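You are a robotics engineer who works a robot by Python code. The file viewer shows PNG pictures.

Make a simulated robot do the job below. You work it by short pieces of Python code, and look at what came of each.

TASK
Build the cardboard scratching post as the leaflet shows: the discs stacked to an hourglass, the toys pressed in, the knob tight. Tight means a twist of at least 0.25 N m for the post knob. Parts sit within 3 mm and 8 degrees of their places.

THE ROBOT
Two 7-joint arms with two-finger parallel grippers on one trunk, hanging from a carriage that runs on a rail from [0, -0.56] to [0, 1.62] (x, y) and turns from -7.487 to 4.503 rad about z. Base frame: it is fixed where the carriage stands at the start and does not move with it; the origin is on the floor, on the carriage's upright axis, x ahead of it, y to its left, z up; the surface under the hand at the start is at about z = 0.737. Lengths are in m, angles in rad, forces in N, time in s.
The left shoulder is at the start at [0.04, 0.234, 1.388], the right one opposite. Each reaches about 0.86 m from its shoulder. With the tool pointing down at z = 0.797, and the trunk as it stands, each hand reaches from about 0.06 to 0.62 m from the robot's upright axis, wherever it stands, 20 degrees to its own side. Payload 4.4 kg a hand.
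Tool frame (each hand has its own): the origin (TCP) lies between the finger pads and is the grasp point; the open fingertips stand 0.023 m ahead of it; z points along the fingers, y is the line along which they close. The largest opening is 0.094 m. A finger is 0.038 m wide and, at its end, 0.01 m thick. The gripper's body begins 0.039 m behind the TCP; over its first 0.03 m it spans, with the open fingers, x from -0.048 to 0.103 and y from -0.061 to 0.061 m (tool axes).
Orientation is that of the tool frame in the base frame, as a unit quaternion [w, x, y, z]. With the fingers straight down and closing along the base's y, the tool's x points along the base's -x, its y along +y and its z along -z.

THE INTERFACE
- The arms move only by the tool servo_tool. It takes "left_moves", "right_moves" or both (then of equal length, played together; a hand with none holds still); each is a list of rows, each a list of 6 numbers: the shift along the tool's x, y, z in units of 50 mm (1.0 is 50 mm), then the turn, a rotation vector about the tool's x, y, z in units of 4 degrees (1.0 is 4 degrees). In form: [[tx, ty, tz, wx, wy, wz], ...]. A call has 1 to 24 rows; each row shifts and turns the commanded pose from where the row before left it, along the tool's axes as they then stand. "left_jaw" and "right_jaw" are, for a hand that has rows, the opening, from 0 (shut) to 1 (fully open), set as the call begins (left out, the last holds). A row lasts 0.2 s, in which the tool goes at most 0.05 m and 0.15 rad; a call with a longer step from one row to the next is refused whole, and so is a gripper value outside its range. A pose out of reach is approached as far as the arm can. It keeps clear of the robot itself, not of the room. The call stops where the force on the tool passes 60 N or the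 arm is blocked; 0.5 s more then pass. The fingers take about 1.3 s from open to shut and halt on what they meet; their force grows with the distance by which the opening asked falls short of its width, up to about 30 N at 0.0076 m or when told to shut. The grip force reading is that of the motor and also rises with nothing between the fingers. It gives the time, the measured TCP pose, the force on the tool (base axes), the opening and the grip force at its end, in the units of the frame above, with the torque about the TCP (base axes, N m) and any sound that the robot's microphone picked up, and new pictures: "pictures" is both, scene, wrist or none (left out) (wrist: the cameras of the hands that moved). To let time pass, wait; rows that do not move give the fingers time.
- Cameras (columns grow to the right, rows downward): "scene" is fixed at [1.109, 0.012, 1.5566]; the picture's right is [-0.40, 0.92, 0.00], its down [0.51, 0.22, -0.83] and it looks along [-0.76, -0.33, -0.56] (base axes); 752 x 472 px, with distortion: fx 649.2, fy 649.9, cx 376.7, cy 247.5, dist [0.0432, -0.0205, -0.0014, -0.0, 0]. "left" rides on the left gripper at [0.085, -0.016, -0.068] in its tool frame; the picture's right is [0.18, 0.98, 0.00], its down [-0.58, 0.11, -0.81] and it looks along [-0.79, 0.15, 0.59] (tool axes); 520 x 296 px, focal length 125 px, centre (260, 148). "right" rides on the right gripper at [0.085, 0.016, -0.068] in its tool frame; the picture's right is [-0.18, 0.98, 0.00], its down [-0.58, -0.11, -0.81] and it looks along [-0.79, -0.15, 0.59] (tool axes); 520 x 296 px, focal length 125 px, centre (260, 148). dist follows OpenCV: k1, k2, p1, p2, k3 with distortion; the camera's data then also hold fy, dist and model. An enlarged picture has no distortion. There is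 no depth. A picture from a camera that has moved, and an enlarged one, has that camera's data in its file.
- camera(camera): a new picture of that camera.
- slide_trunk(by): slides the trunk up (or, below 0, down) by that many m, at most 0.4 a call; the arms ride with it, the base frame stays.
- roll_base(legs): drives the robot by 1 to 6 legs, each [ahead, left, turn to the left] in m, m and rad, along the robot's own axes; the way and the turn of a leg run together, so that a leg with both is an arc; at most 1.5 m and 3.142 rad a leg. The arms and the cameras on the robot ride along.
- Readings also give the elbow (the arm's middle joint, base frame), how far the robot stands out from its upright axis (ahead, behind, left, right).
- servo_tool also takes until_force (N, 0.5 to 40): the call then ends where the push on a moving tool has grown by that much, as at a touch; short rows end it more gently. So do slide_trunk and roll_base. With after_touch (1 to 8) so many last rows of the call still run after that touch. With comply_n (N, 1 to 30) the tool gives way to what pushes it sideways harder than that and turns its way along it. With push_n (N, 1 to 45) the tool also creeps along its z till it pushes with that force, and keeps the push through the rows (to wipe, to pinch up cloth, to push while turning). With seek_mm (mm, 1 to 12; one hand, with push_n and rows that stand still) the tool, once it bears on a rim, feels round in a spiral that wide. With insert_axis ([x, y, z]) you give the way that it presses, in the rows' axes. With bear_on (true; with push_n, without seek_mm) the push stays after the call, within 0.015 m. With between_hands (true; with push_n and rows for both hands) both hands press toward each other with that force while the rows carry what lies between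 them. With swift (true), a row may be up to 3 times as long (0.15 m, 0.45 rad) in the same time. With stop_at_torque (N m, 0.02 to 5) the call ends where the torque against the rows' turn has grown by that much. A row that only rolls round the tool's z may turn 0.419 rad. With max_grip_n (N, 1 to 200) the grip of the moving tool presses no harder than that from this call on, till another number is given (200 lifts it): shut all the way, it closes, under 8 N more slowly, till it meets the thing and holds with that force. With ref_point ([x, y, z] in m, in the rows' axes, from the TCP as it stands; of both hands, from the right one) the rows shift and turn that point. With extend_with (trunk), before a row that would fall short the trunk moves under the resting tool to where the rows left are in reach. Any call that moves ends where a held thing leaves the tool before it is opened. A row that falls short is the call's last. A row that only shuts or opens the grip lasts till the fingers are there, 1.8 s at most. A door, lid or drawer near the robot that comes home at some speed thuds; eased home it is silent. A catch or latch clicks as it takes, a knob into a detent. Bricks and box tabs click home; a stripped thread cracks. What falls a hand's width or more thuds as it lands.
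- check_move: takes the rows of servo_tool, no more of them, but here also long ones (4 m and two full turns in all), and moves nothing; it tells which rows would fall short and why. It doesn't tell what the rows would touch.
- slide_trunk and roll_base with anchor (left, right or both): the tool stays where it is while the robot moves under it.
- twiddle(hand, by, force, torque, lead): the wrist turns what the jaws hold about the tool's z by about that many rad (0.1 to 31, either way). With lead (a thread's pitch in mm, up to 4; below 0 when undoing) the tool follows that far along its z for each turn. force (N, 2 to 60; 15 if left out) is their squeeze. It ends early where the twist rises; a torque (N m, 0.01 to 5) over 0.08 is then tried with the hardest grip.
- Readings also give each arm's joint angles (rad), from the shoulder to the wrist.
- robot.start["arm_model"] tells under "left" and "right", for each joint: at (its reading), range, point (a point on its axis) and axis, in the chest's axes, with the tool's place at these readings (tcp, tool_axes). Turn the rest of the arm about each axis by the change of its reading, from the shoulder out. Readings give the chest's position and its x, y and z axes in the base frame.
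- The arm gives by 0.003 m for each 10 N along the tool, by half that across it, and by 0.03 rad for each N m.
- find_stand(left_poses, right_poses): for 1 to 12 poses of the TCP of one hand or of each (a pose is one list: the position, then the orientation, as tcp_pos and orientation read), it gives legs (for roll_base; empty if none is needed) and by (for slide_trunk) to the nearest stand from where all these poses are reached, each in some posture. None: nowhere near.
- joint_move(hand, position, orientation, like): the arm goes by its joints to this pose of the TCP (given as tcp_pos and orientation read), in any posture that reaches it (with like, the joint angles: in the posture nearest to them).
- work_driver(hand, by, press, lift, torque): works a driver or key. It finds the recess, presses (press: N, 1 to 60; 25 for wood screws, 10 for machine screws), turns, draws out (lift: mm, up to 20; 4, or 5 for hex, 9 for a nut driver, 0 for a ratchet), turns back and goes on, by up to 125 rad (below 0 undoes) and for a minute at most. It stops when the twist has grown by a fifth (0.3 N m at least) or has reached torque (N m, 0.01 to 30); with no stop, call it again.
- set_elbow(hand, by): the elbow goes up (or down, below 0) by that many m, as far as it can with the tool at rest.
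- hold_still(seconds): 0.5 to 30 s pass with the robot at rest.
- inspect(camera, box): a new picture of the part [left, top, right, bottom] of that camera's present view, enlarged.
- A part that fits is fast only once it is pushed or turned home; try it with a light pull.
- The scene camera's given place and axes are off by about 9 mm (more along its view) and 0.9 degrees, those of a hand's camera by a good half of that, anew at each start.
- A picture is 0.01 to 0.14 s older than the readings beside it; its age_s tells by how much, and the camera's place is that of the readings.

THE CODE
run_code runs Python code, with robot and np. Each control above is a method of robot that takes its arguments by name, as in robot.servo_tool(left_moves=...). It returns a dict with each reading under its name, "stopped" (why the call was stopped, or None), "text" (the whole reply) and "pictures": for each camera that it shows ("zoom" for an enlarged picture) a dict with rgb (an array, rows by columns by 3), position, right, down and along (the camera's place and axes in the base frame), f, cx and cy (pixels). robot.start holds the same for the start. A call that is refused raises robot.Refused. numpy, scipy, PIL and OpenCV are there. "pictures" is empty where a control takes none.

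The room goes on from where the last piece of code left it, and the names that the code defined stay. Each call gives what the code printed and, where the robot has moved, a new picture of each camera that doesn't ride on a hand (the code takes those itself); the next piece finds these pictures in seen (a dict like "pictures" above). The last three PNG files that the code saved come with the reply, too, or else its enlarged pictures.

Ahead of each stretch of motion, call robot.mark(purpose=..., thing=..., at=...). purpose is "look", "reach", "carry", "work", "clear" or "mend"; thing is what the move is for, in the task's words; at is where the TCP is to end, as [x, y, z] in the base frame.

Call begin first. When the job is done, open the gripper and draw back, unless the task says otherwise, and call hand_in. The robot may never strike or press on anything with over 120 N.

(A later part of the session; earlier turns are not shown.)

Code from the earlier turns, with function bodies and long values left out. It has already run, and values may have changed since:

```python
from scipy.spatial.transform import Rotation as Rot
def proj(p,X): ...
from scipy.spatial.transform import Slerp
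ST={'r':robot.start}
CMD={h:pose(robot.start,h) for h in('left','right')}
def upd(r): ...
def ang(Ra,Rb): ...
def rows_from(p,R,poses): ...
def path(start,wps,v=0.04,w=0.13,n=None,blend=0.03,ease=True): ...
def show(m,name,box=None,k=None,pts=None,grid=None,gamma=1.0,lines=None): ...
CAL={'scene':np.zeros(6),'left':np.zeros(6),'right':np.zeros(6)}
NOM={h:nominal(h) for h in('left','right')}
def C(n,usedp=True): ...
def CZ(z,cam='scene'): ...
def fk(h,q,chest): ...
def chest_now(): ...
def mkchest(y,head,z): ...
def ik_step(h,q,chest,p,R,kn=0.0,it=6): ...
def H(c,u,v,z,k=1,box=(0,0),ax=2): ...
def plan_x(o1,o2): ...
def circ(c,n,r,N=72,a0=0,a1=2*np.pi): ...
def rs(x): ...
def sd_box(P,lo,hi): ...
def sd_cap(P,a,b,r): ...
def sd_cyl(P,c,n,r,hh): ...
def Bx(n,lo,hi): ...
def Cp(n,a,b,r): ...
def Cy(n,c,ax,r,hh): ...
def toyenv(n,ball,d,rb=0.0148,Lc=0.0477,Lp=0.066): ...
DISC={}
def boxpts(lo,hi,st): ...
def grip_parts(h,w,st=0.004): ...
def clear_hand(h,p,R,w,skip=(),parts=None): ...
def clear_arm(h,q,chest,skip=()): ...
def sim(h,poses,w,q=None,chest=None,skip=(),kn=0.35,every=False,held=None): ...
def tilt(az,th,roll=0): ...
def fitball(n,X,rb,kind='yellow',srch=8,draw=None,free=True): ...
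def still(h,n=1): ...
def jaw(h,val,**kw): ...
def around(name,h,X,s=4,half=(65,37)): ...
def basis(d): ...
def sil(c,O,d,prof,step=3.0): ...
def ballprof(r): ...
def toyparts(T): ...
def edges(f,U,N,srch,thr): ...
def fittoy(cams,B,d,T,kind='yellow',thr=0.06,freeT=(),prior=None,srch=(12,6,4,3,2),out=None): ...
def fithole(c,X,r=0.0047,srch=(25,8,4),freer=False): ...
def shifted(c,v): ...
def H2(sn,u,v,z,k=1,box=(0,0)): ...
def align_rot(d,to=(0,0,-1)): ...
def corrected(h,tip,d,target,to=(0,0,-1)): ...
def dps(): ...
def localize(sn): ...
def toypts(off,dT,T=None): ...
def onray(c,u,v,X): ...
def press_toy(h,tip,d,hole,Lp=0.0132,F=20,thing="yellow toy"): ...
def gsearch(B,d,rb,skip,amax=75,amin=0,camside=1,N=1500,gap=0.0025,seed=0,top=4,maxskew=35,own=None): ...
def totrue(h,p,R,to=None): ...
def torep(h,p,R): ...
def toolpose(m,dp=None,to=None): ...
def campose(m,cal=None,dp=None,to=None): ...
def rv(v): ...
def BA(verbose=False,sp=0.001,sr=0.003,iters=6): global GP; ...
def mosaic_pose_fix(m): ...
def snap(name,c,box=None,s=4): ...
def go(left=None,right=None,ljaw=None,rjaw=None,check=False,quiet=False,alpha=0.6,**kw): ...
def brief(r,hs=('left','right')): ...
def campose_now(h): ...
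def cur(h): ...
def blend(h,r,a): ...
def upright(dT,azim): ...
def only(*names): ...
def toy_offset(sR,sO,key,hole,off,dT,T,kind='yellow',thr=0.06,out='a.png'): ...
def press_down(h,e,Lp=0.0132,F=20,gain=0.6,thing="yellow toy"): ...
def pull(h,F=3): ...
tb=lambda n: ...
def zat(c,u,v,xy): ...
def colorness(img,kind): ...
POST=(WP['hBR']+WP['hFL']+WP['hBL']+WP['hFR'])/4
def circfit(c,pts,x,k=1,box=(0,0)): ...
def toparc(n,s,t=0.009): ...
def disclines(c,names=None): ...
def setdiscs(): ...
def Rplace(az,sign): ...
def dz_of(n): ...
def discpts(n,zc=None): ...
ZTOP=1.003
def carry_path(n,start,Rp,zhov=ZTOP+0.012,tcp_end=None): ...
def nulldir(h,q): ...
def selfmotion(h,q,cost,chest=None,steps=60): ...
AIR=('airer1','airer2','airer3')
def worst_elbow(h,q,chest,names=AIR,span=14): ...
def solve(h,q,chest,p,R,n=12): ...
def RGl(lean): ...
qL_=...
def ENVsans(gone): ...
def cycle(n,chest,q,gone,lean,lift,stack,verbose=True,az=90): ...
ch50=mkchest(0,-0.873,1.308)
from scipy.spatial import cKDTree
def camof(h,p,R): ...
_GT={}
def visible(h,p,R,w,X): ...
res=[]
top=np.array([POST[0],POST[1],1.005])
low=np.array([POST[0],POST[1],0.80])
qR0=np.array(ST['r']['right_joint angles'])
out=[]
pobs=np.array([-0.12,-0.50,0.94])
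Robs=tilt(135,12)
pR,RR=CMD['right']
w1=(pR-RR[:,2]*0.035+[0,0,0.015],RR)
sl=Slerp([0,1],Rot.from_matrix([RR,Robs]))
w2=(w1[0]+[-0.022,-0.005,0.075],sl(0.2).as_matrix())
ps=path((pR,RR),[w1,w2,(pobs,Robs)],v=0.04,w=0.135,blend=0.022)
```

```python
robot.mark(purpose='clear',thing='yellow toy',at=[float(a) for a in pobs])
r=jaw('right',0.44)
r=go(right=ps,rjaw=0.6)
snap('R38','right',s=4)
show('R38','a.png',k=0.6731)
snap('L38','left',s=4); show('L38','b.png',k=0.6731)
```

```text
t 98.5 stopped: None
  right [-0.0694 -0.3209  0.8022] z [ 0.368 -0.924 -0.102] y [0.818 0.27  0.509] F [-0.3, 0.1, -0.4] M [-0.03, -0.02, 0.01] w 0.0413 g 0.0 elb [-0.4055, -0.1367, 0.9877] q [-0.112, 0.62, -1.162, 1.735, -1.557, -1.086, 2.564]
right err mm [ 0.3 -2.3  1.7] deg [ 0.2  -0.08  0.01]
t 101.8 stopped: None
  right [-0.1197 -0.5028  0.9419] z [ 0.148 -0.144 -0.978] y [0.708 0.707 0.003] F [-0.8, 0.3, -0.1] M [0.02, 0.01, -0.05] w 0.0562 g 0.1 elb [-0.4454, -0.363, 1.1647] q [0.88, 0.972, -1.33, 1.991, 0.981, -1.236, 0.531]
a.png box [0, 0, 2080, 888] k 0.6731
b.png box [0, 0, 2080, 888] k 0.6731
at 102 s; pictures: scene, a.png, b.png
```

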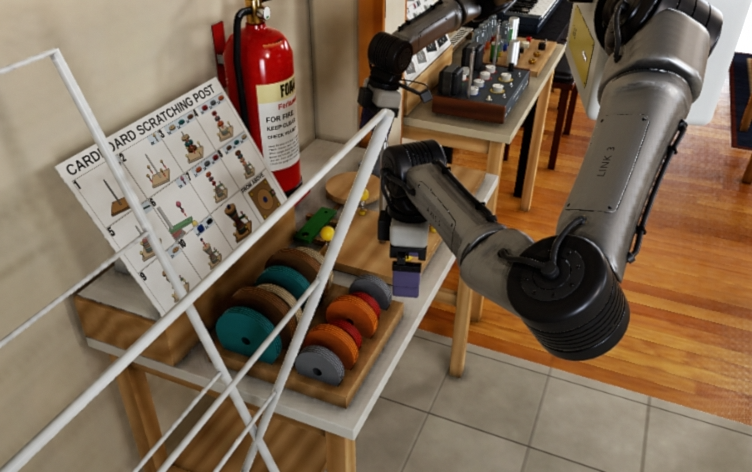

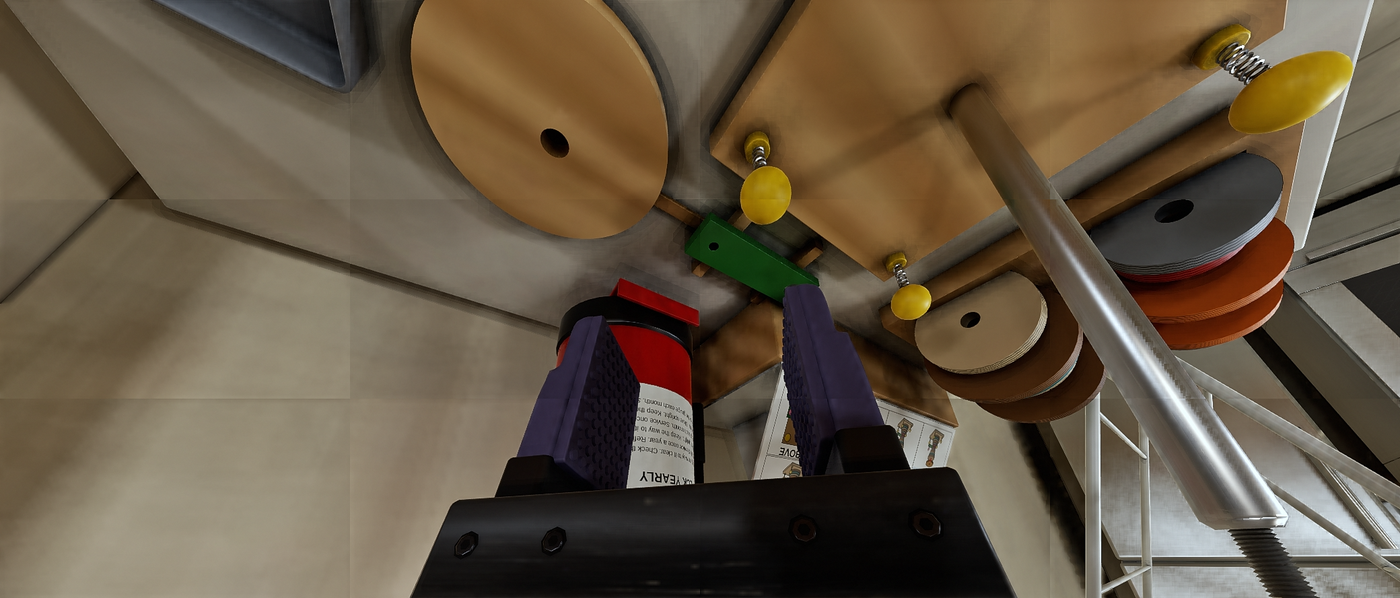

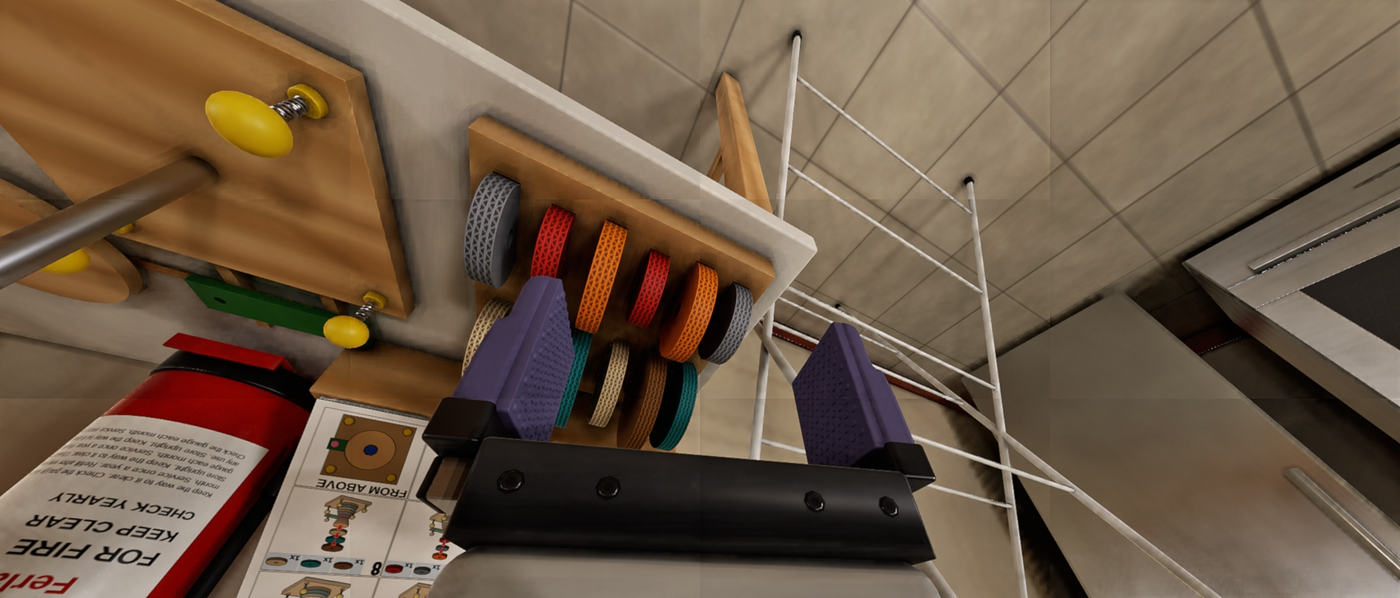

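```python
m=around('R38t','right',[POST[0],POST[1],0.99],s=6,half=(70,45))
c=C('R38t')
ls=[proj(c,circ([POST[0],POST[1],z],[0,0,1],rr)) for z,rr in((0.984,0.008),(1.003,0.004),(0.95,0.008))]
show('R38t','a.png',lines=ls)
m=around('L38t','left',[POST[0],POST[1],0.97],s=6,half=(70,45))
c=C('L38t')
ls=[proj(c,circ([POST[0],POST[1],z],[0,0,1],rr)) for z,rr in((0.984,0.008),(1.003,0.004),(0.95,0.008))]
show('L38t','b.png',lines=ls)
```

```text
a.png box [0, 0, 839, 539] k 1.6687
b.png box [0, 0, 839, 539] k 1.6687
at 102 s; pictures: a.png, b.png
```

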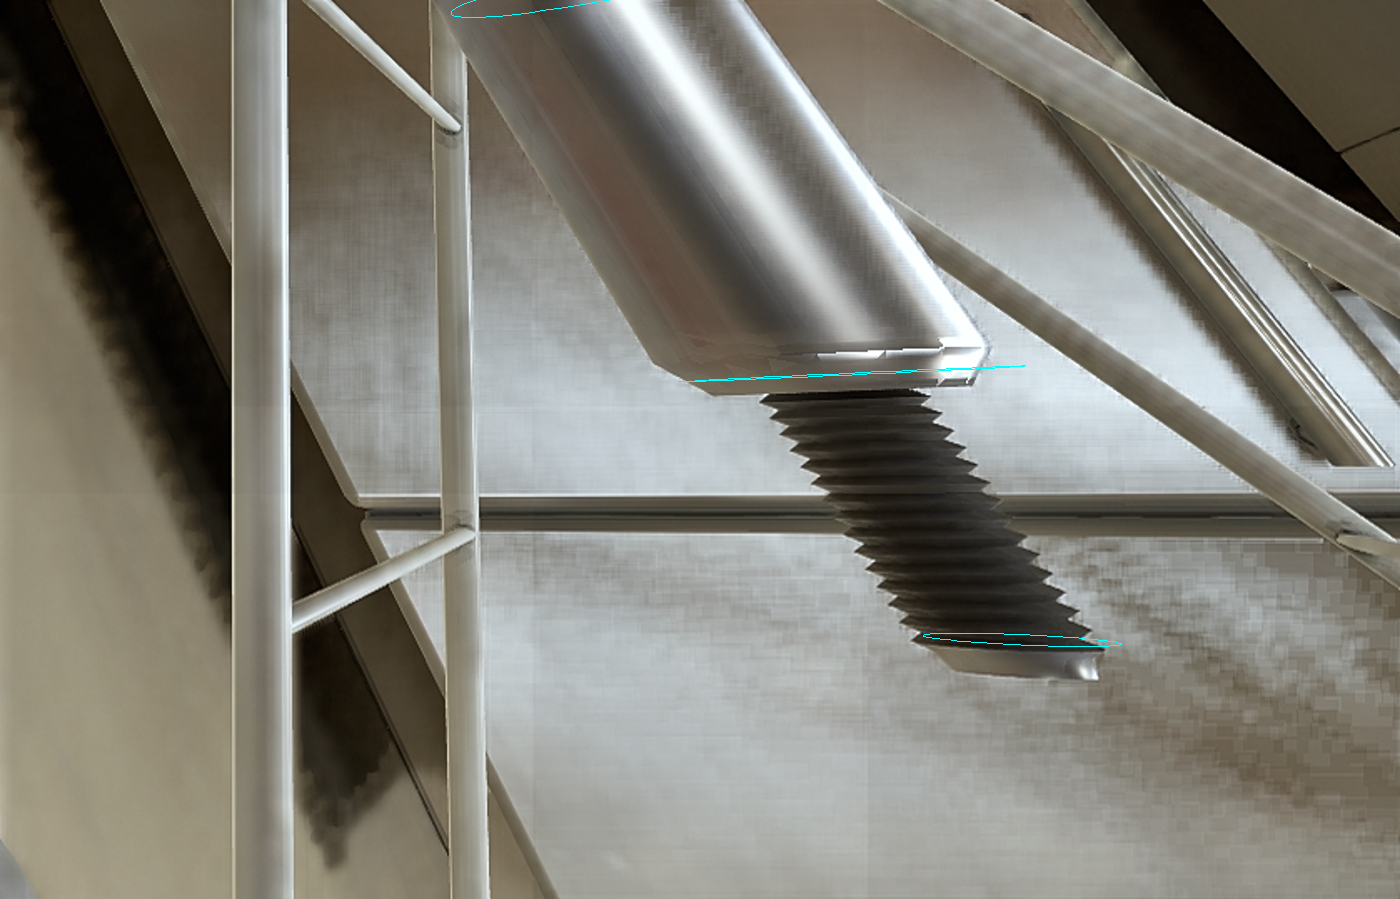

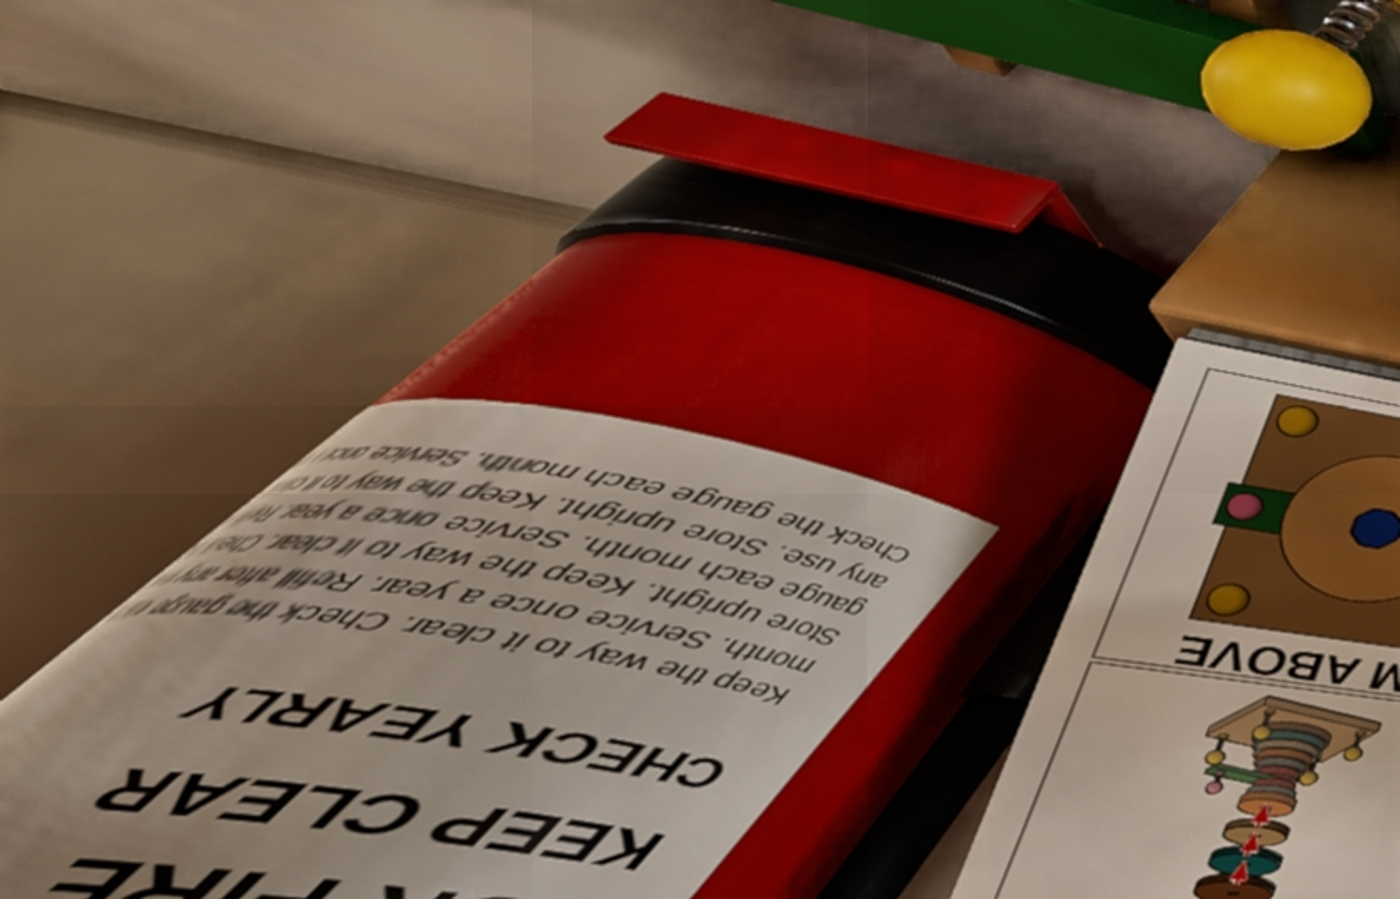

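```python
robot.mark(purpose='reach',thing='brown disc',at=[0.272,-0.4936,0.856])
r=upd(robot.roll_base(legs=[[0,0,0.415]],anchor='both')); print(r['text'])
for h in('left','right'): CMD[h]=cur(h)
```

```text
clock: 105.8
left_tcp_pos: [0.3513, -0.2435, 0.9601]
left_orientation: [-0.001, 0.603, 0.798, 0.001]
left_wrist_force: [-1.0, -0.5, 1.2]
left_moment: [0.03, 0.03, 0.0]
left_gripper_width: 0.0942
left_gripper_force: 0.0
left_joint angles: [0.749, 0.555, -1.129, 1.997, 0.923, -1.778, 0.799]
left_elbow: [0.4896, 0.0509, 1.0743]
right_tcp_pos: [-0.1202, -0.5016, 0.9411]
right_orientation: [0.098, 0.383, 0.918, -0.04]
right_wrist_force: [0.3, -0.7, 0.7]
right_moment: [-0.01, 0.03, 0.0]
right_gripper_width: 0.0562
right_gripper_force: 0.0
right_joint angles: [0.611, 1.524, -1.332, 2.239, 0.857, -0.911, 0.871]
right_elbow: [-0.4165, -0.4445, 1.2759]
trunk travel left (down, up): [-0.446, 0.324]
robot x, y, heading: [-0.0011, -0.0006, -0.876]
stands out: [0.463, 0.094, 0.483, 0.678]
chest position: [-0.0007, -0.0006, 1.3089]
chest axes: [[0.64, -0.7684, 0.0], [0.7684, 0.64, -0.0001], [0.0001, 0.0001, 1.0]]
at 106 s; pictures: scene
```

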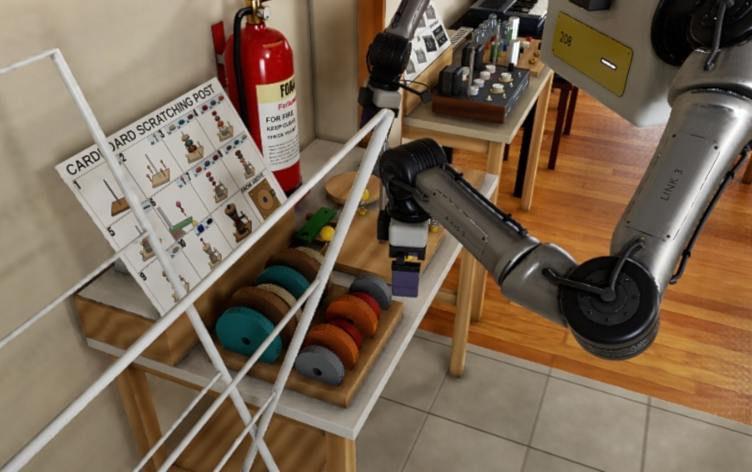

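```python
ZTOP=1.005; ZSH=0.9855
Cp  # keep
def timed(fn,v=0.045,w=0.14,ease=True,N=400,vfn=None):
    """rows along a curve fn(u), u in 0..1, within the step limits, with soft ends"""
    us=np.linspace(0,1,N+1); P=[fn(u) for u in us]
    ds=np.array([max(np.linalg.norm(P[i+1][0]-P[i][0])/(vfn(us[i]) if vfn else v),ang(P[i][1],P[i+1][1])/w) for i in range(N)]); s=np.concatenate([[0],np.cumsum(ds)]); T=s[-1]
    n=int(np.ceil(T+(1.0 if ease and T>1.2 else 0))); wt=np.ones(n)
    if ease and n>=3: wt[0]=0.6; wt[-1]=0.4
    return [fn(float(np.interp(t,s,us))) for t in np.cumsum(wt)/wt.sum()*T]
def curve(pts,Ra,Rb,r0,r1,off=(0,0,0),rad=0.035):
    """rounded polyline of a point that rides with the tool (off), the turn runs between path lengths r0 (from start) and r1 (before end)"""
    P=np.array(pts,float); s=np.concatenate([[0],np.cumsum(np.linalg.norm(np.diff(P,axis=0),axis=1))]); L=s[-1]; rvv=Rot.from_matrix(Rb@Ra.T).as_rotvec(); off=np.array(off,float)
    at=lambda t: np.stack([np.interp(t,s,P[:,k]) for k in range(3)],-1)
    def fn(u):
        t=u*L; b=min(rad,t*0.7,(L-t)*0.7); c=at(t+np.linspace(-b,b,11)).mean(0)
        k=np.clip((t-r0)/max(L-r1-r0,1e-6),0,1); k=0.75*k+0.25*(3*k*k-2*k**3); R=rv(k*rvv)@Ra
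        return c-R@off,R
    return fn
GONE=[]
def disc_plan(n,lean=0,zhov=0.999,off=None,az=90):
    D=DISC[n]; Rg=RGl(lean); zc=dz_of(n); Rp=Rplace(az,1); c0=D[:3].copy(); off=np.array([0,0,zc]) if off is None else off
    row=[m for m in DISC if m not in GONE and m!=n and abs(DISC[m][1]-D[1])<0.01 and DISC[m][0]<D[0]]
    near=[DISC[m][2]+DISC[m][3]-max(0,D[0]-DISC[m][0]-0.045)*0.6 for m in row]
    zl=max([0.7465+0.012]+[a+0.006 for a in near])+D[3]
    top=np.array([POST[0],POST[1],ZTOP+0.009+0.022])
    pts=[c0,[c0[0],c0[1],zl+0.01],[POST[0]+D[3]+0.05,0.5*(POST[1]+c0[1])+0.01,top[2]+0.012],top,[POST[0],POST[1],zhov]]
    return c0-Rg@off,Rg,Rp,curve(pts,Rg,Rp,(zl-c0[2])*0.75,0.05,off,rad=0.03),off
n='brown2'
pg,Rg,Rp,fn,off=disc_plan(n)
ph=pg-Rg[:,2]*0.032
psA=path(CMD['left'],[(ph+[0,0.04,0.03],Rg),(ph,Rg)],v=0.045)
q=sim('left',psA+[(pg,Rg)],0.030)
psB=timed(fn)
q2=sim('left',psB,0.018,q=q,skip=[n],held=discpts(n),every=True)
pe=psB[-1][0]
psC=path(psB[-1],[(np.array([pe[0],pe[1],0.797]),Rp)])
q3=sim('left',psC,0.018,q=q2,skip=[n,'post'],held=discpts(n))
r=go(left=psA[1::2]+[(pg,Rg)]+psB[1::2]+[psB[-1]]+psC[1::2]+[psC[-1]],check=True)
```

```text
left 8 rows; ikerr 0.0020 maxdq 0.34 lim 0.13 q [ 1.08 -0.27 -1.16  0.19  0.94 -1.2  -0.21] elb [ 0.31  -0.206  1.152] [(6.0, 'f+', 'brown2', 7), (6.0, 'f-', 'brown2', 7), (7.4, 'f+', 'teal2', 7), (8.2, 'f-', 'tan2', 7), (40.1, 'body', 'brown2', 7), (45.1, 'box', 'brown2', 7), (47.7, 'f-', 'teal1', 7)]
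0 [ 0.398 -0.494  0.882] [ 1.06 -0.15 -1.16  0.49  0.92 -1.33 -0.08] [ 0.348 -0.185  1.139] 0.0 [(0.005, 'held', 'rack'), (0.022, 'f+', 'teal2')]
1 [ 0.398 -0.494  0.927] [ 1.07 -0.07 -1.13  0.71  0.9  -1.47  0.01] [ 0.375 -0.172  1.142] 0.0 [(0.024, 'held', 'teal2'), (0.024, 'held', 'tan2')]
2 [ 0.391 -0.489  0.964] [ 1.06  0.01 -1.14  0.96  0.86 -1.54  0.07] [ 0.4   -0.154  1.138] 0.0 [(0.022, 'held', 'teal2'), (0.025, 'held', 'tan2')]
3 [ 0.37  -0.48   0.986] [ 1.05  0.07 -1.17  1.19  0.79 -1.56  0.14] [ 0.416 -0.137  1.131] 0.0 [(0.028, 'held', 'tan2'), (0.037, 'held', 'teal2')]
4 [ 0.341 -0.47   0.998] [ 1.03  0.11 -1.22  1.37  0.71 -1.57  0.2 ] [ 0.423 -0.126  1.125] 0.0 [(0.04, 'held', 'tan2'), (0.044, 'held', 'teal1')]
5 [ 0.312 -0.459  1.009] [ 1.02  0.13 -1.28  1.52  0.62 -1.58  0.24] [ 0.427 -0.12   1.121] 0.0 [(0.045, 'held', 'teal1'), (0.054, 'held', 'tan2')]
6 [ 0.286 -0.449  1.018] [ 1.02  0.14 -1.33  1.65  0.52 -1.58  0.27] [ 0.428 -0.116  1.119] 0.0 [(0.056, 'held', 'teal1'), (0.058, 'held', 'brown1')]
7 [ 0.261 -0.439  1.026] [ 1.02  0.14 -1.39  1.75  0.42 -1.59  0.29] [ 0.428 -0.115  1.117] 0.0 [(0.062, 'held', 'brown1'), (0.094, 'elbow', 'airer1')]
8 [ 0.237 -0.429  1.034] [ 1.02  0.14 -1.45  1.83  0.31 -1.59  0.29] [ 0.426 -0.115  1.115] 0.0 [(0.095, 'elbow', 'airer1'), (0.119, 'upper', 'airer1')]
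9 [ 0.214 -0.419  1.04 ] [ 1.02  0.13 -1.51  1.9   0.19 -1.6   0.28] [ 0.422 -0.117  1.112] 0.0 [(0.097, 'elbow', 'airer1'), (0.122, 'upper', 'airer1')]
10 [ 0.192 -0.41   1.047] [ 1.01  0.11 -1.57  1.95  0.06 -1.6   0.25] [ 0.417 -0.118  1.109] 0.0 [(0.1, 'elbow', 'airer1'), (0.125, 'upper', 'airer1')]
11 [ 0.171 -0.401  1.053] [ 1.    0.1  -1.62  2.   -0.06 -1.6   0.22] [ 0.411 -0.119  1.104] 0.0 [(0.105, 'elbow', 'airer1'), (0.129, 'upper', 'airer1')]
12 [ 0.15  -0.393  1.059] [ 0.98  0.08 -1.67  2.03 -0.19 -1.59  0.17] [ 0.405 -0.12   1.098] 0.0 [(0.111, 'elbow', 'airer1'), (0.135, 'upper', 'airer1')]
13 [ 0.128 -0.385  1.062] [ 0.96  0.07 -1.71  2.04 -0.32 -1.56  0.11] [ 0.396 -0.119  1.089] 0.0 [(0.074, 'held', 'post'), (0.119, 'elbow', 'airer1')]
14 [ 0.105 -0.377  1.059] [ 0.92  0.05 -1.76  2.04 -0.46 -1.52  0.05] [ 0.386 -0.115  1.077] 0.0 [(0.055, 'held', 'post'), (0.069, 'f-', 'post')]
15 [ 0.079 -0.368  1.05 ] [ 0.87  0.04 -1.81  2.01 -0.61 -1.45  0.  ] [ 0.373 -0.109  1.061] 0.0 [(0.039, 'held', 'post'), (0.049, 'f-', 'post')]
16 [ 0.051 -0.359  1.041] [ 0.81  0.02 -1.85  1.97 -0.75 -1.37 -0.05] [ 0.358 -0.101  1.045] 0.0 [(0.037, 'f-', 'post'), (0.044, 'held', 'post')]
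17 [ 0.026 -0.353  1.017] [ 0.72 -0.   -1.86  1.89 -0.87 -1.3  -0.06] [ 0.335 -0.085  1.021] 0.0 [(0.035, 'f-', 'post'), (0.044, 'f+', 'post')]
18 [ 0.026 -0.353  0.999] [ 0.65  0.02 -1.82  1.85 -0.93 -1.23 -0.06] [ 0.327 -0.065  1.005] 0.0 [(0.035, 'f-', 'post'), (0.037, 'f+', 'post')]
left 19 rows; ikerr 0.0000 maxdq 0.30 lim 0.25 q [ 0.65  0.02 -1.82  1.85 -0.93 -1.23 -0.06] elb [ 0.327 -0.065  1.005] [(4.8, 'held', 'rack', 0), (21.8, 'f+', 'teal2', 0), (22.0, 'held', 'teal2', 2), (24.0, 'held', 'tan2', 0), (29.6, 'held', 'orange2', 0), (31.9, 'f-', 'tan2', 0), (32.5, 'held', 'table', 0)]
left 7 rows; ikerr 0.0000 maxdq 0.15 lim 0.36 q [ 0.3  -0.05 -1.68  1.14 -1.56 -0.93  0.51] elb [0.237 0.005 0.952] [(5.6, 'body', 'base', 6), (15.4, 'cam', 'TFL', 5), (16.0, 'cam', 'base', 6), (28.2, 'body', 'table', 6), (29.2, 'box', 'TFR', 6), (30.1, 'f-', 'base', 6), (35.6, 'box', 'base', 6)]
left hand would fall short: row 4 (row 4: the arm is stretched; short by 0.006 m and 0.0 rad; another posture of the arm reaches the last pose; with extend_with the robot looks for a place from which the rows are in reach)
at 106 s; pictures: scene
```

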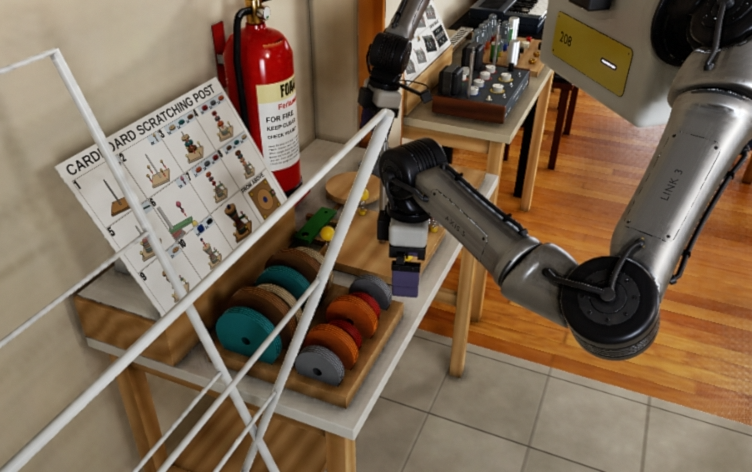

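```python
ORDER=['brown2','teal1','tan1','orange2','grey1','red1','red2','grey2','orange1','tan2','teal2','brown1']
LEAN=dict(brown2=13,teal1=15,tan1=15,orange2=12,grey1=15,red1=15,red2=12,grey2=5,orange1=15,tan2=15,teal2=16,brown1=15)
q0=np.array(ST['r']['left_joint angles']); chn=chest_now()
GONE=[]
for n in ORDER:
    pg,Rg,Rp,fn,off=disc_plan(n,LEAN[n]); q,e,el=solve('left',q0,chn,pg,Rg); psB=timed(fn)
    w=[]; qq=q
    for p,R in [(pg,Rg)]+psB[:7]:
        qq,_,_,_=ik_step('left',qq,chn,p,R,0.35); w.append((round(clear_arm('left',qq,chn,only(*AIR))[0][0]*1000),round(worst_elbow('left',qq,chn)[0]*1000)))
    print(n,'q4',q[3].round(2),w)
    print('   grip',[(round(d*1000,1),a,b) for d,a,b in clear_hand('left',pg,Rg,0.030,skip=GONE+[n])[:3]])
    sim('left',psB,0.018,q=q,skip=GONE+[n],held=discpts(n))
    GONE.append(n)
GONE=[]
```

```text
brown2 q4 0.85 [(83, 54), (84, 43), (75, 30), (71, 23), (80, 27), (94, 25), (109, 25), (119, 27)]
   grip [(7.3, 'f+', 'teal2'), (8.1, 'f-', 'tan2'), (47.6, 'f-', 'teal1')]
left 18 rows; ikerr 0.0000 maxdq 0.17 lim 0.42 q [ 0.58  0.03 -1.76  1.85 -0.96 -1.17 -0.11] elb [ 0.32  -0.048  0.992] [(5.0, 'held', 'rack', 0), (21.2, 'f+', 'teal2', 0), (22.3, 'held', 'teal2', 2), (24.0, 'held', 'tan2', 0), (29.9, 'held', 'orange2', 0), (31.1, 'f-', 'tan2', 0), (32.7, 'held', 'table', 0)]
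teal1 q4 1.0 [(139, 90), (132, 77), (120, 59), (110, 46), (109, 37), (112, 34), (111, 35), (111, 39)]
   grip [(5.4, 'f-', 'brown1'), (7.3, 'f+', 'tan2'), (28.2, 'body', 'brown1')]
left 19 rows; ikerr 0.0000 maxdq 0.13 lim 0.40 q [ 0.62  0.02 -1.78  1.83 -0.94 -1.19 -0.09] elb [ 0.322 -0.059  0.999] [(3.9, 'held', 'rack', 0), (13.0, 'f-', 'brown1', 0), (20.2, 'f+', 'tan2', 0), (23.0, 'held', 'tan2', 2), (23.9, 'held', 'brown1', 0), (29.0, 'f-', 'post', 18), (30.9, 'f+', 'post', 18)]
tan1 q4 1.01 [(179, 126), (171, 112), (165, 98), (161, 91), (158, 88), (155, 87), (152, 87), (149, 88)]
   grip [(4.9, 'f+', 'brown1'), (16.4, 'body', 'brown1'), (26.2, 'box', 'brown1')]
left 17 rows; ikerr 0.0000 maxdq 0.17 lim 0.31 q [ 0.59  0.02 -1.75  1.82 -0.95 -1.16 -0.1 ] elb [ 0.317 -0.055  0.995] [(4.1, 'held', 'rack', 0), (11.5, 'f+', 'brown1', 0), (23.0, 'f-', 'post', 16), (23.9, 'held', 'brown1', 0), (25.3, 'f+', 'post', 16), (31.8, 'held', 'table', 0), (37.0, 'held', 'post', 14)]
orange2 q4 1.39 [(55, 54), (57, 54), (65, 47), (96, 51), (129, 56), (149, 51), (162, 41), (172, 34)]
   grip [(7.3, 'f+', 'grey2'), (8.1, 'f-', 'red2'), (45.6, 'f+', 'rack')]
left 18 rows; ikerr 0.0000 maxdq 0.14 lim 0.34 q [ 0.55  0.02 -1.7   1.8  -0.96 -1.1  -0.13] elb [ 0.308 -0.045  0.987] [(4.2, 'held', 'rack', 0), (17.0, 'f-', 'post', 17), (19.7, 'f+', 'post', 17), (20.7, 'f+', 'grey2', 0), (23.5, 'held', 'red2', 1), (23.8, 'held', 'grey2', 1), (30.6, 'f-', 'red2', 0)]
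grey1 q4 1.53 [(214, 86), (208, 77), (207, 68), (200, 64), (194, 63), (189, 66), (184, 71), (181, 75)]
   grip [(7.3, 'f+', 'red1'), (32.5, 'f+', 'rack'), (32.5, 'f-', 'rack')]
left 17 rows; ikerr 0.0000 maxdq 0.12 lim 0.38 q [ 0.57  0.   -1.71  1.79 -0.95 -1.11 -0.11] elb [ 0.31  -0.054  0.992] [(4.1, 'held', 'rack', 0), (11.0, 'f-', 'post', 16), (14.5, 'f+', 'post', 16), (20.4, 'f+', 'red1', 0), (23.9, 'held', 'red1', 0), (29.8, 'held', 'post', 14), (31.8, 'held', 'table', 0)]
red1 q4 1.48 [(184, 85), (185, 78), (195, 68), (200, 62), (199, 58), (195, 58), (192, 61), (189, 66)]
   grip [(5.4, 'f+', 'orange1'), (18.4, 'body', 'orange1'), (22.7, 'f+', 'rack')]
left 17 rows; ikerr 0.0000 maxdq 0.12 lim 0.39 q [ 0.55  0.   -1.68  1.77 -0.96 -1.08 -0.13] elb [ 0.305 -0.05   0.988] [(4.1, 'held', 'rack', 0), (7.0, 'f-', 'post', 16), (11.2, 'f+', 'post', 16), (11.5, 'f+', 'orange1', 0), (23.9, 'held', 'orange1', 0), (27.0, 'held', 'post', 16), (31.8, 'held', 'table', 0)]
red2 q4 1.38 [(98, 76), (99, 69), (102, 58), (122, 55), (140, 55), (157, 45), (165, 37), (172, 34)]
   grip [(5.4, 'f-', 'orange1'), (18.3, 'body', 'orange1'), (23.8, 'f+', 'rack')]
left 18 rows; ikerr 0.0000 maxdq 0.13 lim 0.38 q [ 0.58 -0.   -1.7   1.77 -0.95 -1.1  -0.11] elb [ 0.309 -0.055  0.992] [(4.8, 'held', 'rack', 0), (7.0, 'f-', 'post', 17), (11.2, 'f+', 'post', 17), (11.5, 'f-', 'orange1', 0), (23.5, 'held', 'orange1', 2), (27.0, 'held', 'post', 17), (32.5, 'held', 'table', 0)]
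grey2 q4 1.17 [(16, 14), (20, 16), (43, 33), (82, 46), (120, 52), (143, 52), (159, 43), (170, 38)]
   grip [(36.4, 'f+', 'rack'), (36.4, 'f-', 'rack'), (46.3, 'body', 'airer1')]
left 18 rows; ikerr 0.0000 maxdq 0.18 lim 0.37 q [ 0.54  0.01 -1.68  1.79 -0.96 -1.08 -0.14] elb [ 0.305 -0.046  0.986] [(4.2, 'held', 'rack', 0), (11.0, 'f-', 'post', 17), (14.5, 'f+', 'post', 17), (20.5, 'wrist', 'airer1', 0), (29.1, 'held', 'post', 15), (31.9, 'held', 'table', 0), (34.8, 'held', 'teal2', 0)]
orange1 q4 1.52 [(141, 77), (142, 72), (165, 63), (179, 54), (185, 48), (187, 45), (183, 46), (180, 50)]
   grip [(44.3, 'f+', 'rack'), (44.3, 'f-', 'rack'), (58.6, 'f-', 'brown1')]
left 17 rows; ikerr 0.0000 maxdq 0.13 lim 0.35 q [ 0.55  0.02 -1.7   1.8  -0.96 -1.1  -0.13] elb [ 0.309 -0.046  0.987] [(4.1, 'held', 'rack', 0), (17.0, 'f-', 'post', 16), (19.7, 'f+', 'post', 16), (28.9, 'held', 'brown1', 1), (31.8, 'held', 'table', 0), (32.1, 'held', 'post', 14), (43.2, 'held', 'tan2', 0)]
tan2 q4 0.88 [(116, 79), (116, 68), (104, 54), (99, 43), (104, 36), (117, 33), (126, 34), (127, 38)]
   grip [(31.5, 'body', 'brown1'), (39.0, 'body', 'teal2'), (45.5, 'f-', 'brown1')]
left 18 rows; ikerr 0.0000 maxdq 0.15 lim 0.41 q [ 0.58  0.02 -1.74  1.82 -0.95 -1.15 -0.11] elb [ 0.316 -0.052  0.993] [(4.8, 'held', 'rack', 0), (23.0, 'f-', 'post', 17), (25.3, 'f+', 'post', 17), (32.5, 'held', 'table', 0), (36.2, 'held', 'post', 15), (40.4, 'held', 'brown1', 5), (50.0, 'body', 'brown1', 0)]
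teal2 q4 0.74 [(60, 42), (60, 30), (60, 18), (79, 24), (102, 36), (120, 36), (135, 34), (149, 34)]
   grip [(46.7, 'body', 'airer2'), (66.8, 'f+', 'airer2'), (67.4, 'f+', 'rack')]
left 17 rows; ikerr 0.0000 maxdq 0.22 lim 0.43 q [ 0.52  0.04 -1.69  1.83 -0.98 -1.1  -0.16] elb [ 0.308 -0.033  0.981] [(4.9, 'held', 'rack', 0), (29.0, 'f-', 'post', 16), (30.9, 'f+', 'post', 16), (32.6, 'held', 'table', 0), (38.2, 'held', 'post', 14), (48.5, 'body', 'airer2', 0), (50.9, 'held', 'brown1', 6)]
brown1 q4 1.08 [(153, 95), (146, 82), (142, 70), (139, 65), (137, 64), (135, 64), (133, 66), (132, 68)]
   grip []
left 17 rows; ikerr 0.0000 maxdq 0.17 lim 0.39 q [ 0.6   0.03 -1.78  1.85 -0.95 -1.19 -0.1 ] elb [ 0.322 -0.053  0.995] [(4.2, 'held', 'rack', 0), (31.9, 'held', 'table', 0), (35.0, 'f-', 'post', 16), (36.7, 'f+', 'post', 16), (39.3, 'held', 'post', 13), (47.9, 'held', 'leaflet', 0), (97.1, 'body', 'post', 15)]
at 106 s; pictures: none, as the robot has not moved
```

```python
n='brown2'
pg,Rg,Rp,fn,off=disc_plan(n,LEAN[n])
ph=pg-Rg[:,2]*0.033
psA=timed(curve([CMD['left'][0],ph-Rg[:,2]*0.045+[0,0.02,0],ph],CMD['left'][1],Rg,0,0.03))
q=sim('left',psA+[(pg,Rg)],0.030)
rr=robot.check_move(left_moves=rows_from(*CMD['left'],psA+[(pg,Rg)])); print(rr['text'])
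if 'every row is in reach' in rr['text']:
    robot.mark(purpose='reach',thing='brown disc',at=[float(a) for a in pg])
    r=go(left=psA,ljaw=0.32)
    m=around('L39','left',DISC[n][:3]+[0,0,0.05],s=4,half=(90,60)); c=C('L39')
    show('L39','a.png',lines=disclines(c,['brown2','tan2','teal2']))
```

```text
left 8 rows; ikerr 0.0000 maxdq 0.21 lim 0.27 q [ 0.93  0.05 -1.2   0.85  0.87 -1.15  0.06] elb [ 0.393 -0.126  1.094] [(6.0, 'f+', 'brown2', 7), (6.0, 'f-', 'brown2', 7), (7.3, 'f+', 'teal2', 7), (8.1, 'f-', 'tan2', 7), (40.1, 'body', 'brown2', 7), (45.1, 'box', 'brown2', 7), (47.6, 'f-', 'teal1', 7)]
every row is in reach
left err mm [-1.1  0.7 -0. ] deg [-0.34 -0.01  0.13]
t 107.7 stopped: None
  left [ 0.3967 -0.4705  0.8863] z [ 0.    -0.232 -0.973] y [ 1.     0.002 -0.   ] F [0.4, -0.6, 0.5] M [-0.04, 0.0, -0.03] w 0.0299 g 0.0 elb [0.4103, -0.1082, 1.0906] q [0.929, 0.101, -1.161, 1.011, 0.84, -1.248, 0.12]
a.png box [0, 0, 720, 480] k 1.9444
at 108 s; pictures: scene, a.png
```

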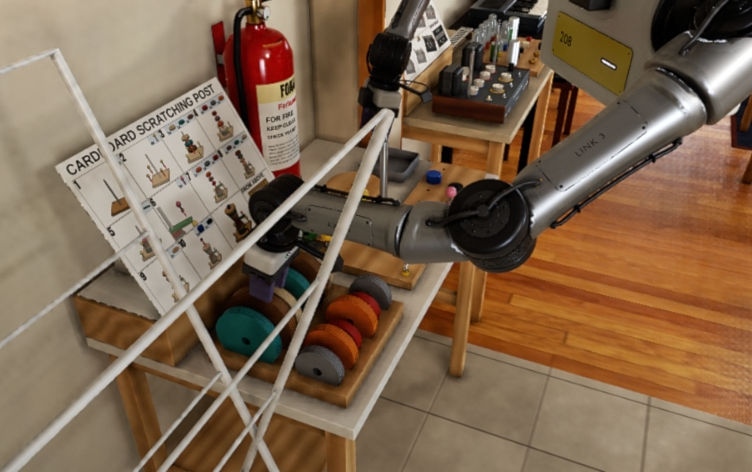

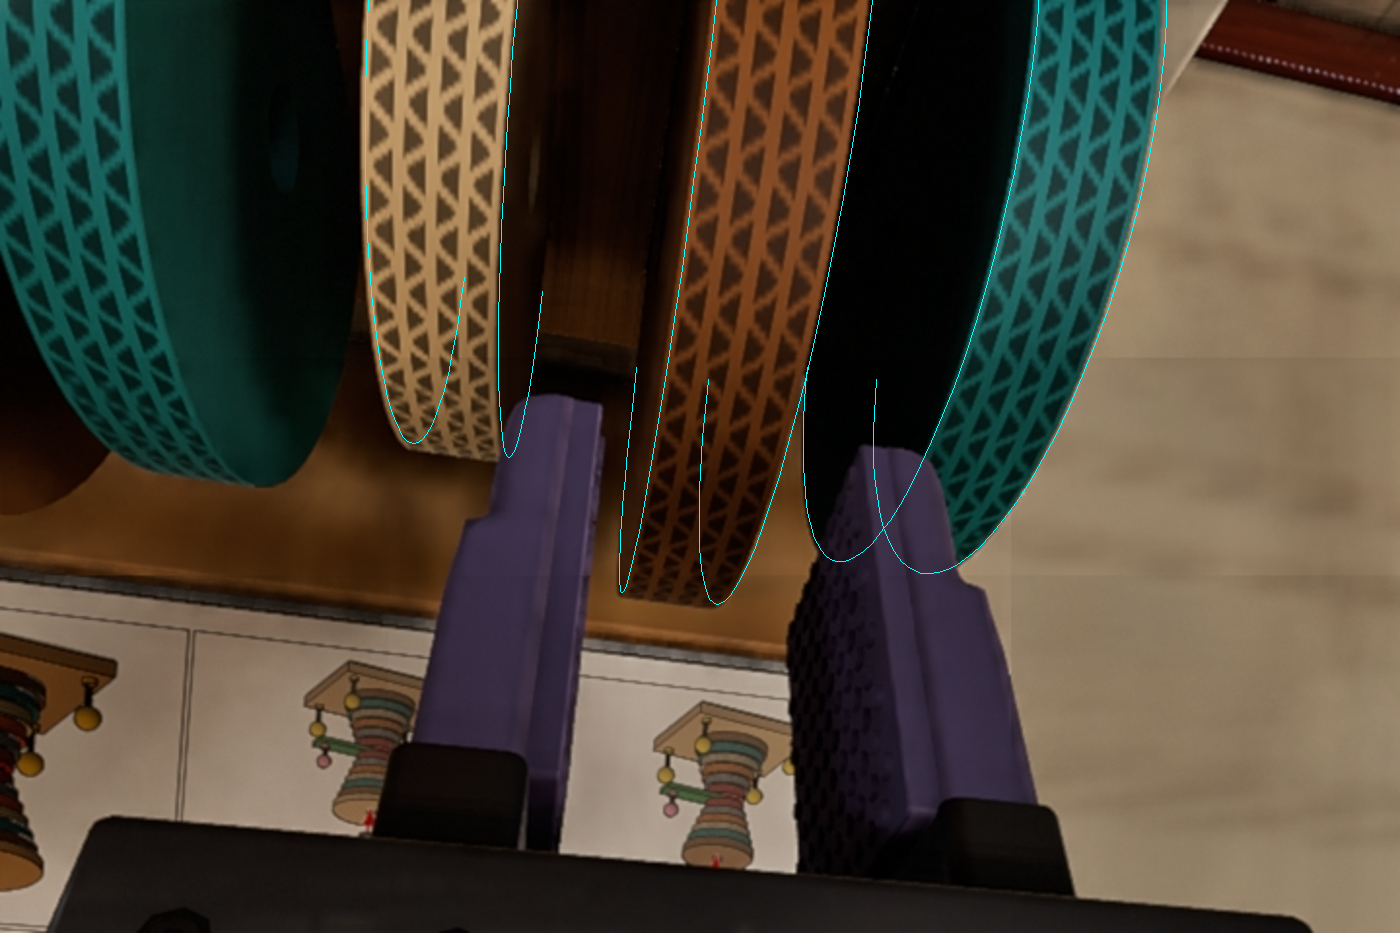

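```python
r=go(left=path(CMD['left'],[(pg,Rg)],n=2,ease=False))
r=jaw('left',0.0,max_grip_n=12)
print(r['text'])
m=snap('L40','left',[130,0,390,200],s=4); c=C('L40')
show('L40','a.png',lines=disclines(c,['brown2']))
```

```text
left err mm [ 1.5 -0.1 -1.4] deg [0.15 0.19 0.26]
t 108.5 stopped: None
  left [ 0.3993 -0.478   0.8531] z [-0.002 -0.224 -0.975] y [ 1.     0.003 -0.003] F [0.9, 0.1, 1.1] M [-0.03, 0.0, -0.01] w 0.0299 g 0.0 elb [0.3894, -0.1299, 1.0928] q [0.92, 0.03, -1.157, 0.827, 0.843, -1.161, 0.04]
t 109.6 stopped: None
  left [ 0.3994 -0.4803  0.854 ] z [-0.002 -0.224 -0.975] y [ 1.     0.003 -0.003] F [0.8, -0.1, -0.6] M [-0.03, -0.02, -0.01] w 0.0177 g 10.7 elb [0.3882, -0.131, 1.0894] q [0.922, 0.028, -1.157, 0.826, 0.843, -1.161, 0.04]
clock: 109.6
left_tcp_pos: [0.4, -0.4804, 0.8538]
left_orientation: [0.078, 0.701, 0.704, -0.081]
left_wrist_force: [0.8, -0.1, -0.6]
left_mean force: [0.15, 0.0, -0.15]
left_moment: [-0.03, -0.02, -0.01]
left_gripper_width: 0.0177
left_gripper_force: 10.7
left_joint angles: [0.922, 0.028, -1.157, 0.826, 0.843, -1.161, 0.04]
left_elbow: [0.3882, -0.131, 1.0894]
right_tcp_pos: [-0.12, -0.5013, 0.941]
right_orientation: [0.098, 0.383, 0.918, -0.04]
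right_wrist_force: [0.0, 0.1, 0.1]
right_mean force: [-0.1, 0.05, -0.07]
right_moment: [0.04, -0.01, -0.04]
right_gripper_width: 0.0562
right_gripper_force: 0.0
right_joint angles: [0.611, 1.522, -1.332, 2.239, 0.857, -0.911, 0.871]
right_elbow: [-0.4176, -0.443, 1.2735]
left joints allow a turn about the tool's z of: [3.142, -3.316]
trunk travel left (down, up): [-0.446, 0.324]
robot x, y, heading: [-0.0011, -0.0006, -0.876]
stands out: [0.669, 0.094, 0.303, 0.678]
chest position: [-0.0007, -0.0005, 1.3089]
chest axes: [[0.64, -0.7684, 0.0], [0.7684, 0.64, 0.0], [0.0, 0.0, 1.0]]
a.png box [0, 0, 1040, 800] k 1.25
at 110 s; pictures: scene, a.png
```

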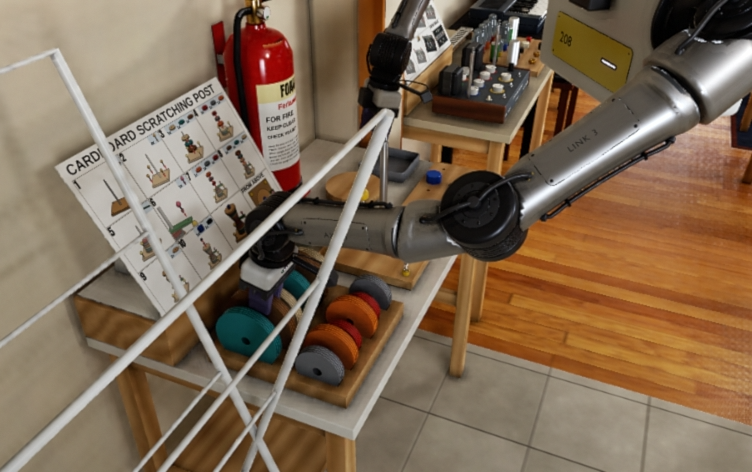

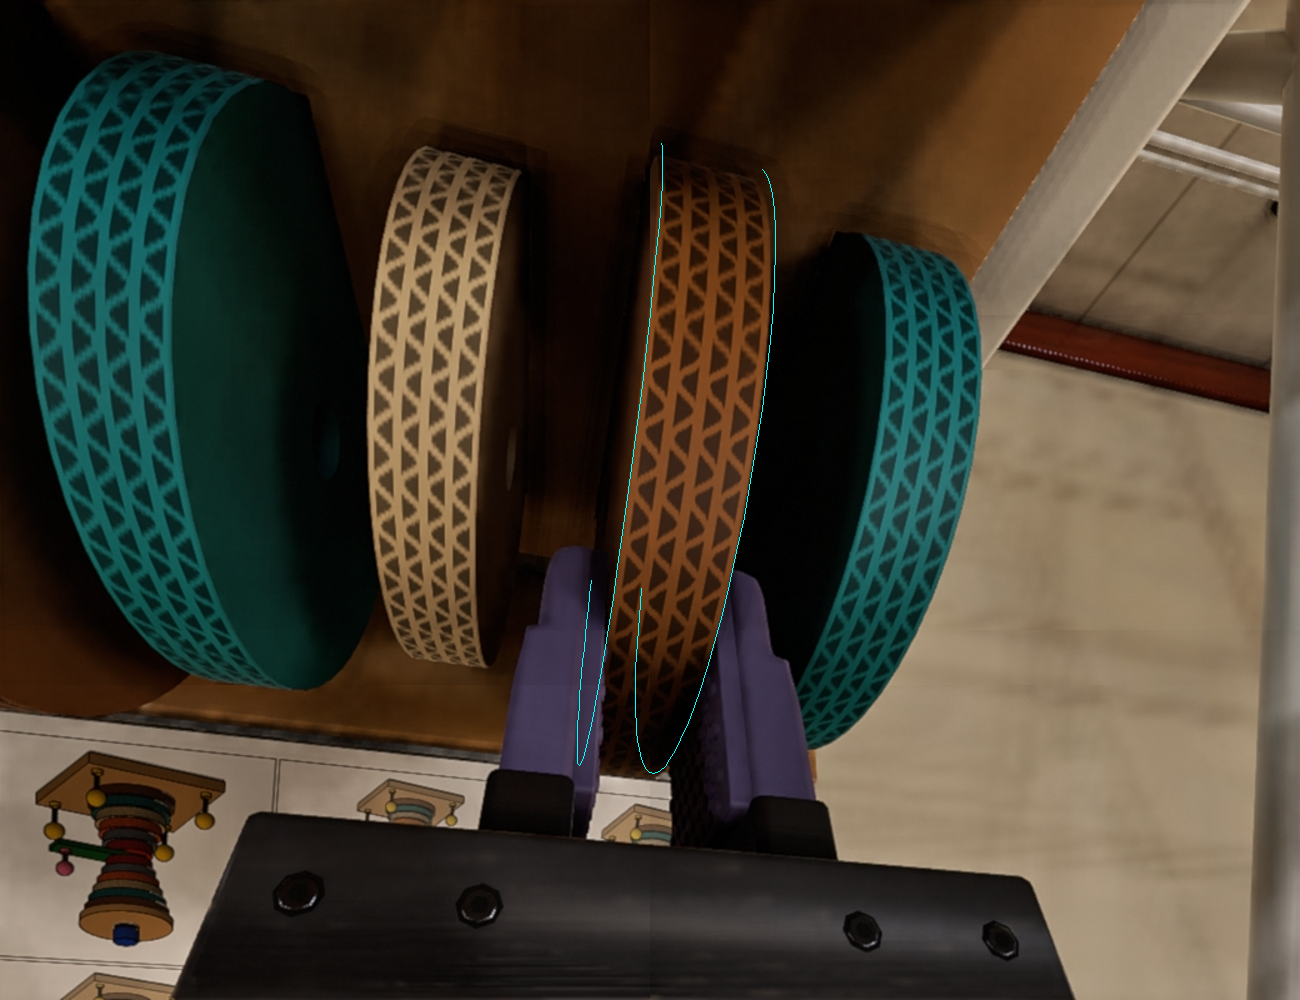

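```python
p,R=cur('left'); off=R.T@(DISC[n][:3]-p); off[1]=0; print('off',off.round(4))
pg,Rg,Rp,fn,off=disc_plan(n,LEAN[n],zhov=1.019,off=off)
psB=timed(fn)
sim('left',psB,0.018,skip=GONE+[n],held=discpts(n))
rr=robot.check_move(left_moves=rows_from(*CMD['left'],psB)); print(rr['text'])
if 'every row is in reach' in rr['text']:
    robot.mark(purpose='carry',thing='brown disc',at=[float(psB[-1][0][0]),float(psB[-1][0][1]),0.797])
    r=go(left=psB)
    def disc_lines(c,Xc,r,nrm=(0,0,1),t=0.009):
        nrm=np.array(nrm,float); return [proj(c,circ(Xc+s*t*nrm,nrm,rr_)) for s in(-1,1) for rr_ in(r,0.00875)]
    def post_lines(c): return [proj(c,circ([POST[0],POST[1],z],[0,0,1],rr_)) for z,rr_ in((0.9825,0.008),(1.0035,0.004),(0.95,0.008))]
    p,R=cur('left'); Xc=p+R@off; print(Xc.round(4))
    snap('L41','left',[150,0,370,200],s=4); c=C('L41'); show('L41','a.png',lines=disc_lines(c,Xc,DISC[n][3],R[:,1])+post_lines(c),gamma=0.7)
    snap('R41','right',[320,150,520,296],s=4); c=C('R41'); show('R41','b.png',lines=disc_lines(c,Xc,DISC[n][3],R[:,1])+post_lines(c),gamma=0.7)
```

```text
off [0.0013 0.     0.0653]
left 18 rows; ikerr 0.0000 maxdq 0.17 lim 0.42 q [ 0.59  0.02 -1.74  1.89 -0.92 -1.19 -0.17] elb [ 0.319 -0.053  0.995] [(4.7, 'held', 'rack', 0), (20.7, 'f+', 'teal2', 0), (21.9, 'held', 'teal2', 2), (24.0, 'held', 'tan2', 0), (30.5, 'f-', 'tan2', 0), (31.3, 'held', 'orange2', 0), (32.4, 'held', 'table', 0)]
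every row is in reach
left err mm [-0.7  1.   0.5] deg [ 0.05 -0.25 -0.01]
t 113.7 stopped: None
  left [ 0.0237 -0.3523  1.0204] z [-0.002 -1.    -0.002] y [-0.005 -0.002  1.   ] F [0.5, -0.1, 0.6] M [0.03, 0.03, 0.01] w 0.0176 g 10.5 elb [0.3416, -0.1533, 1.0902] q [0.979, -0.12, -2.084, 1.895, -0.703, -1.536, 0.154]
[ 0.0249 -0.4177  1.0195]
a.png box [0, 0, 880, 800] k 1.25
b.png box [0, 0, 800, 584] k 1.7123
at 114 s; pictures: scene, a.png, b.png
```

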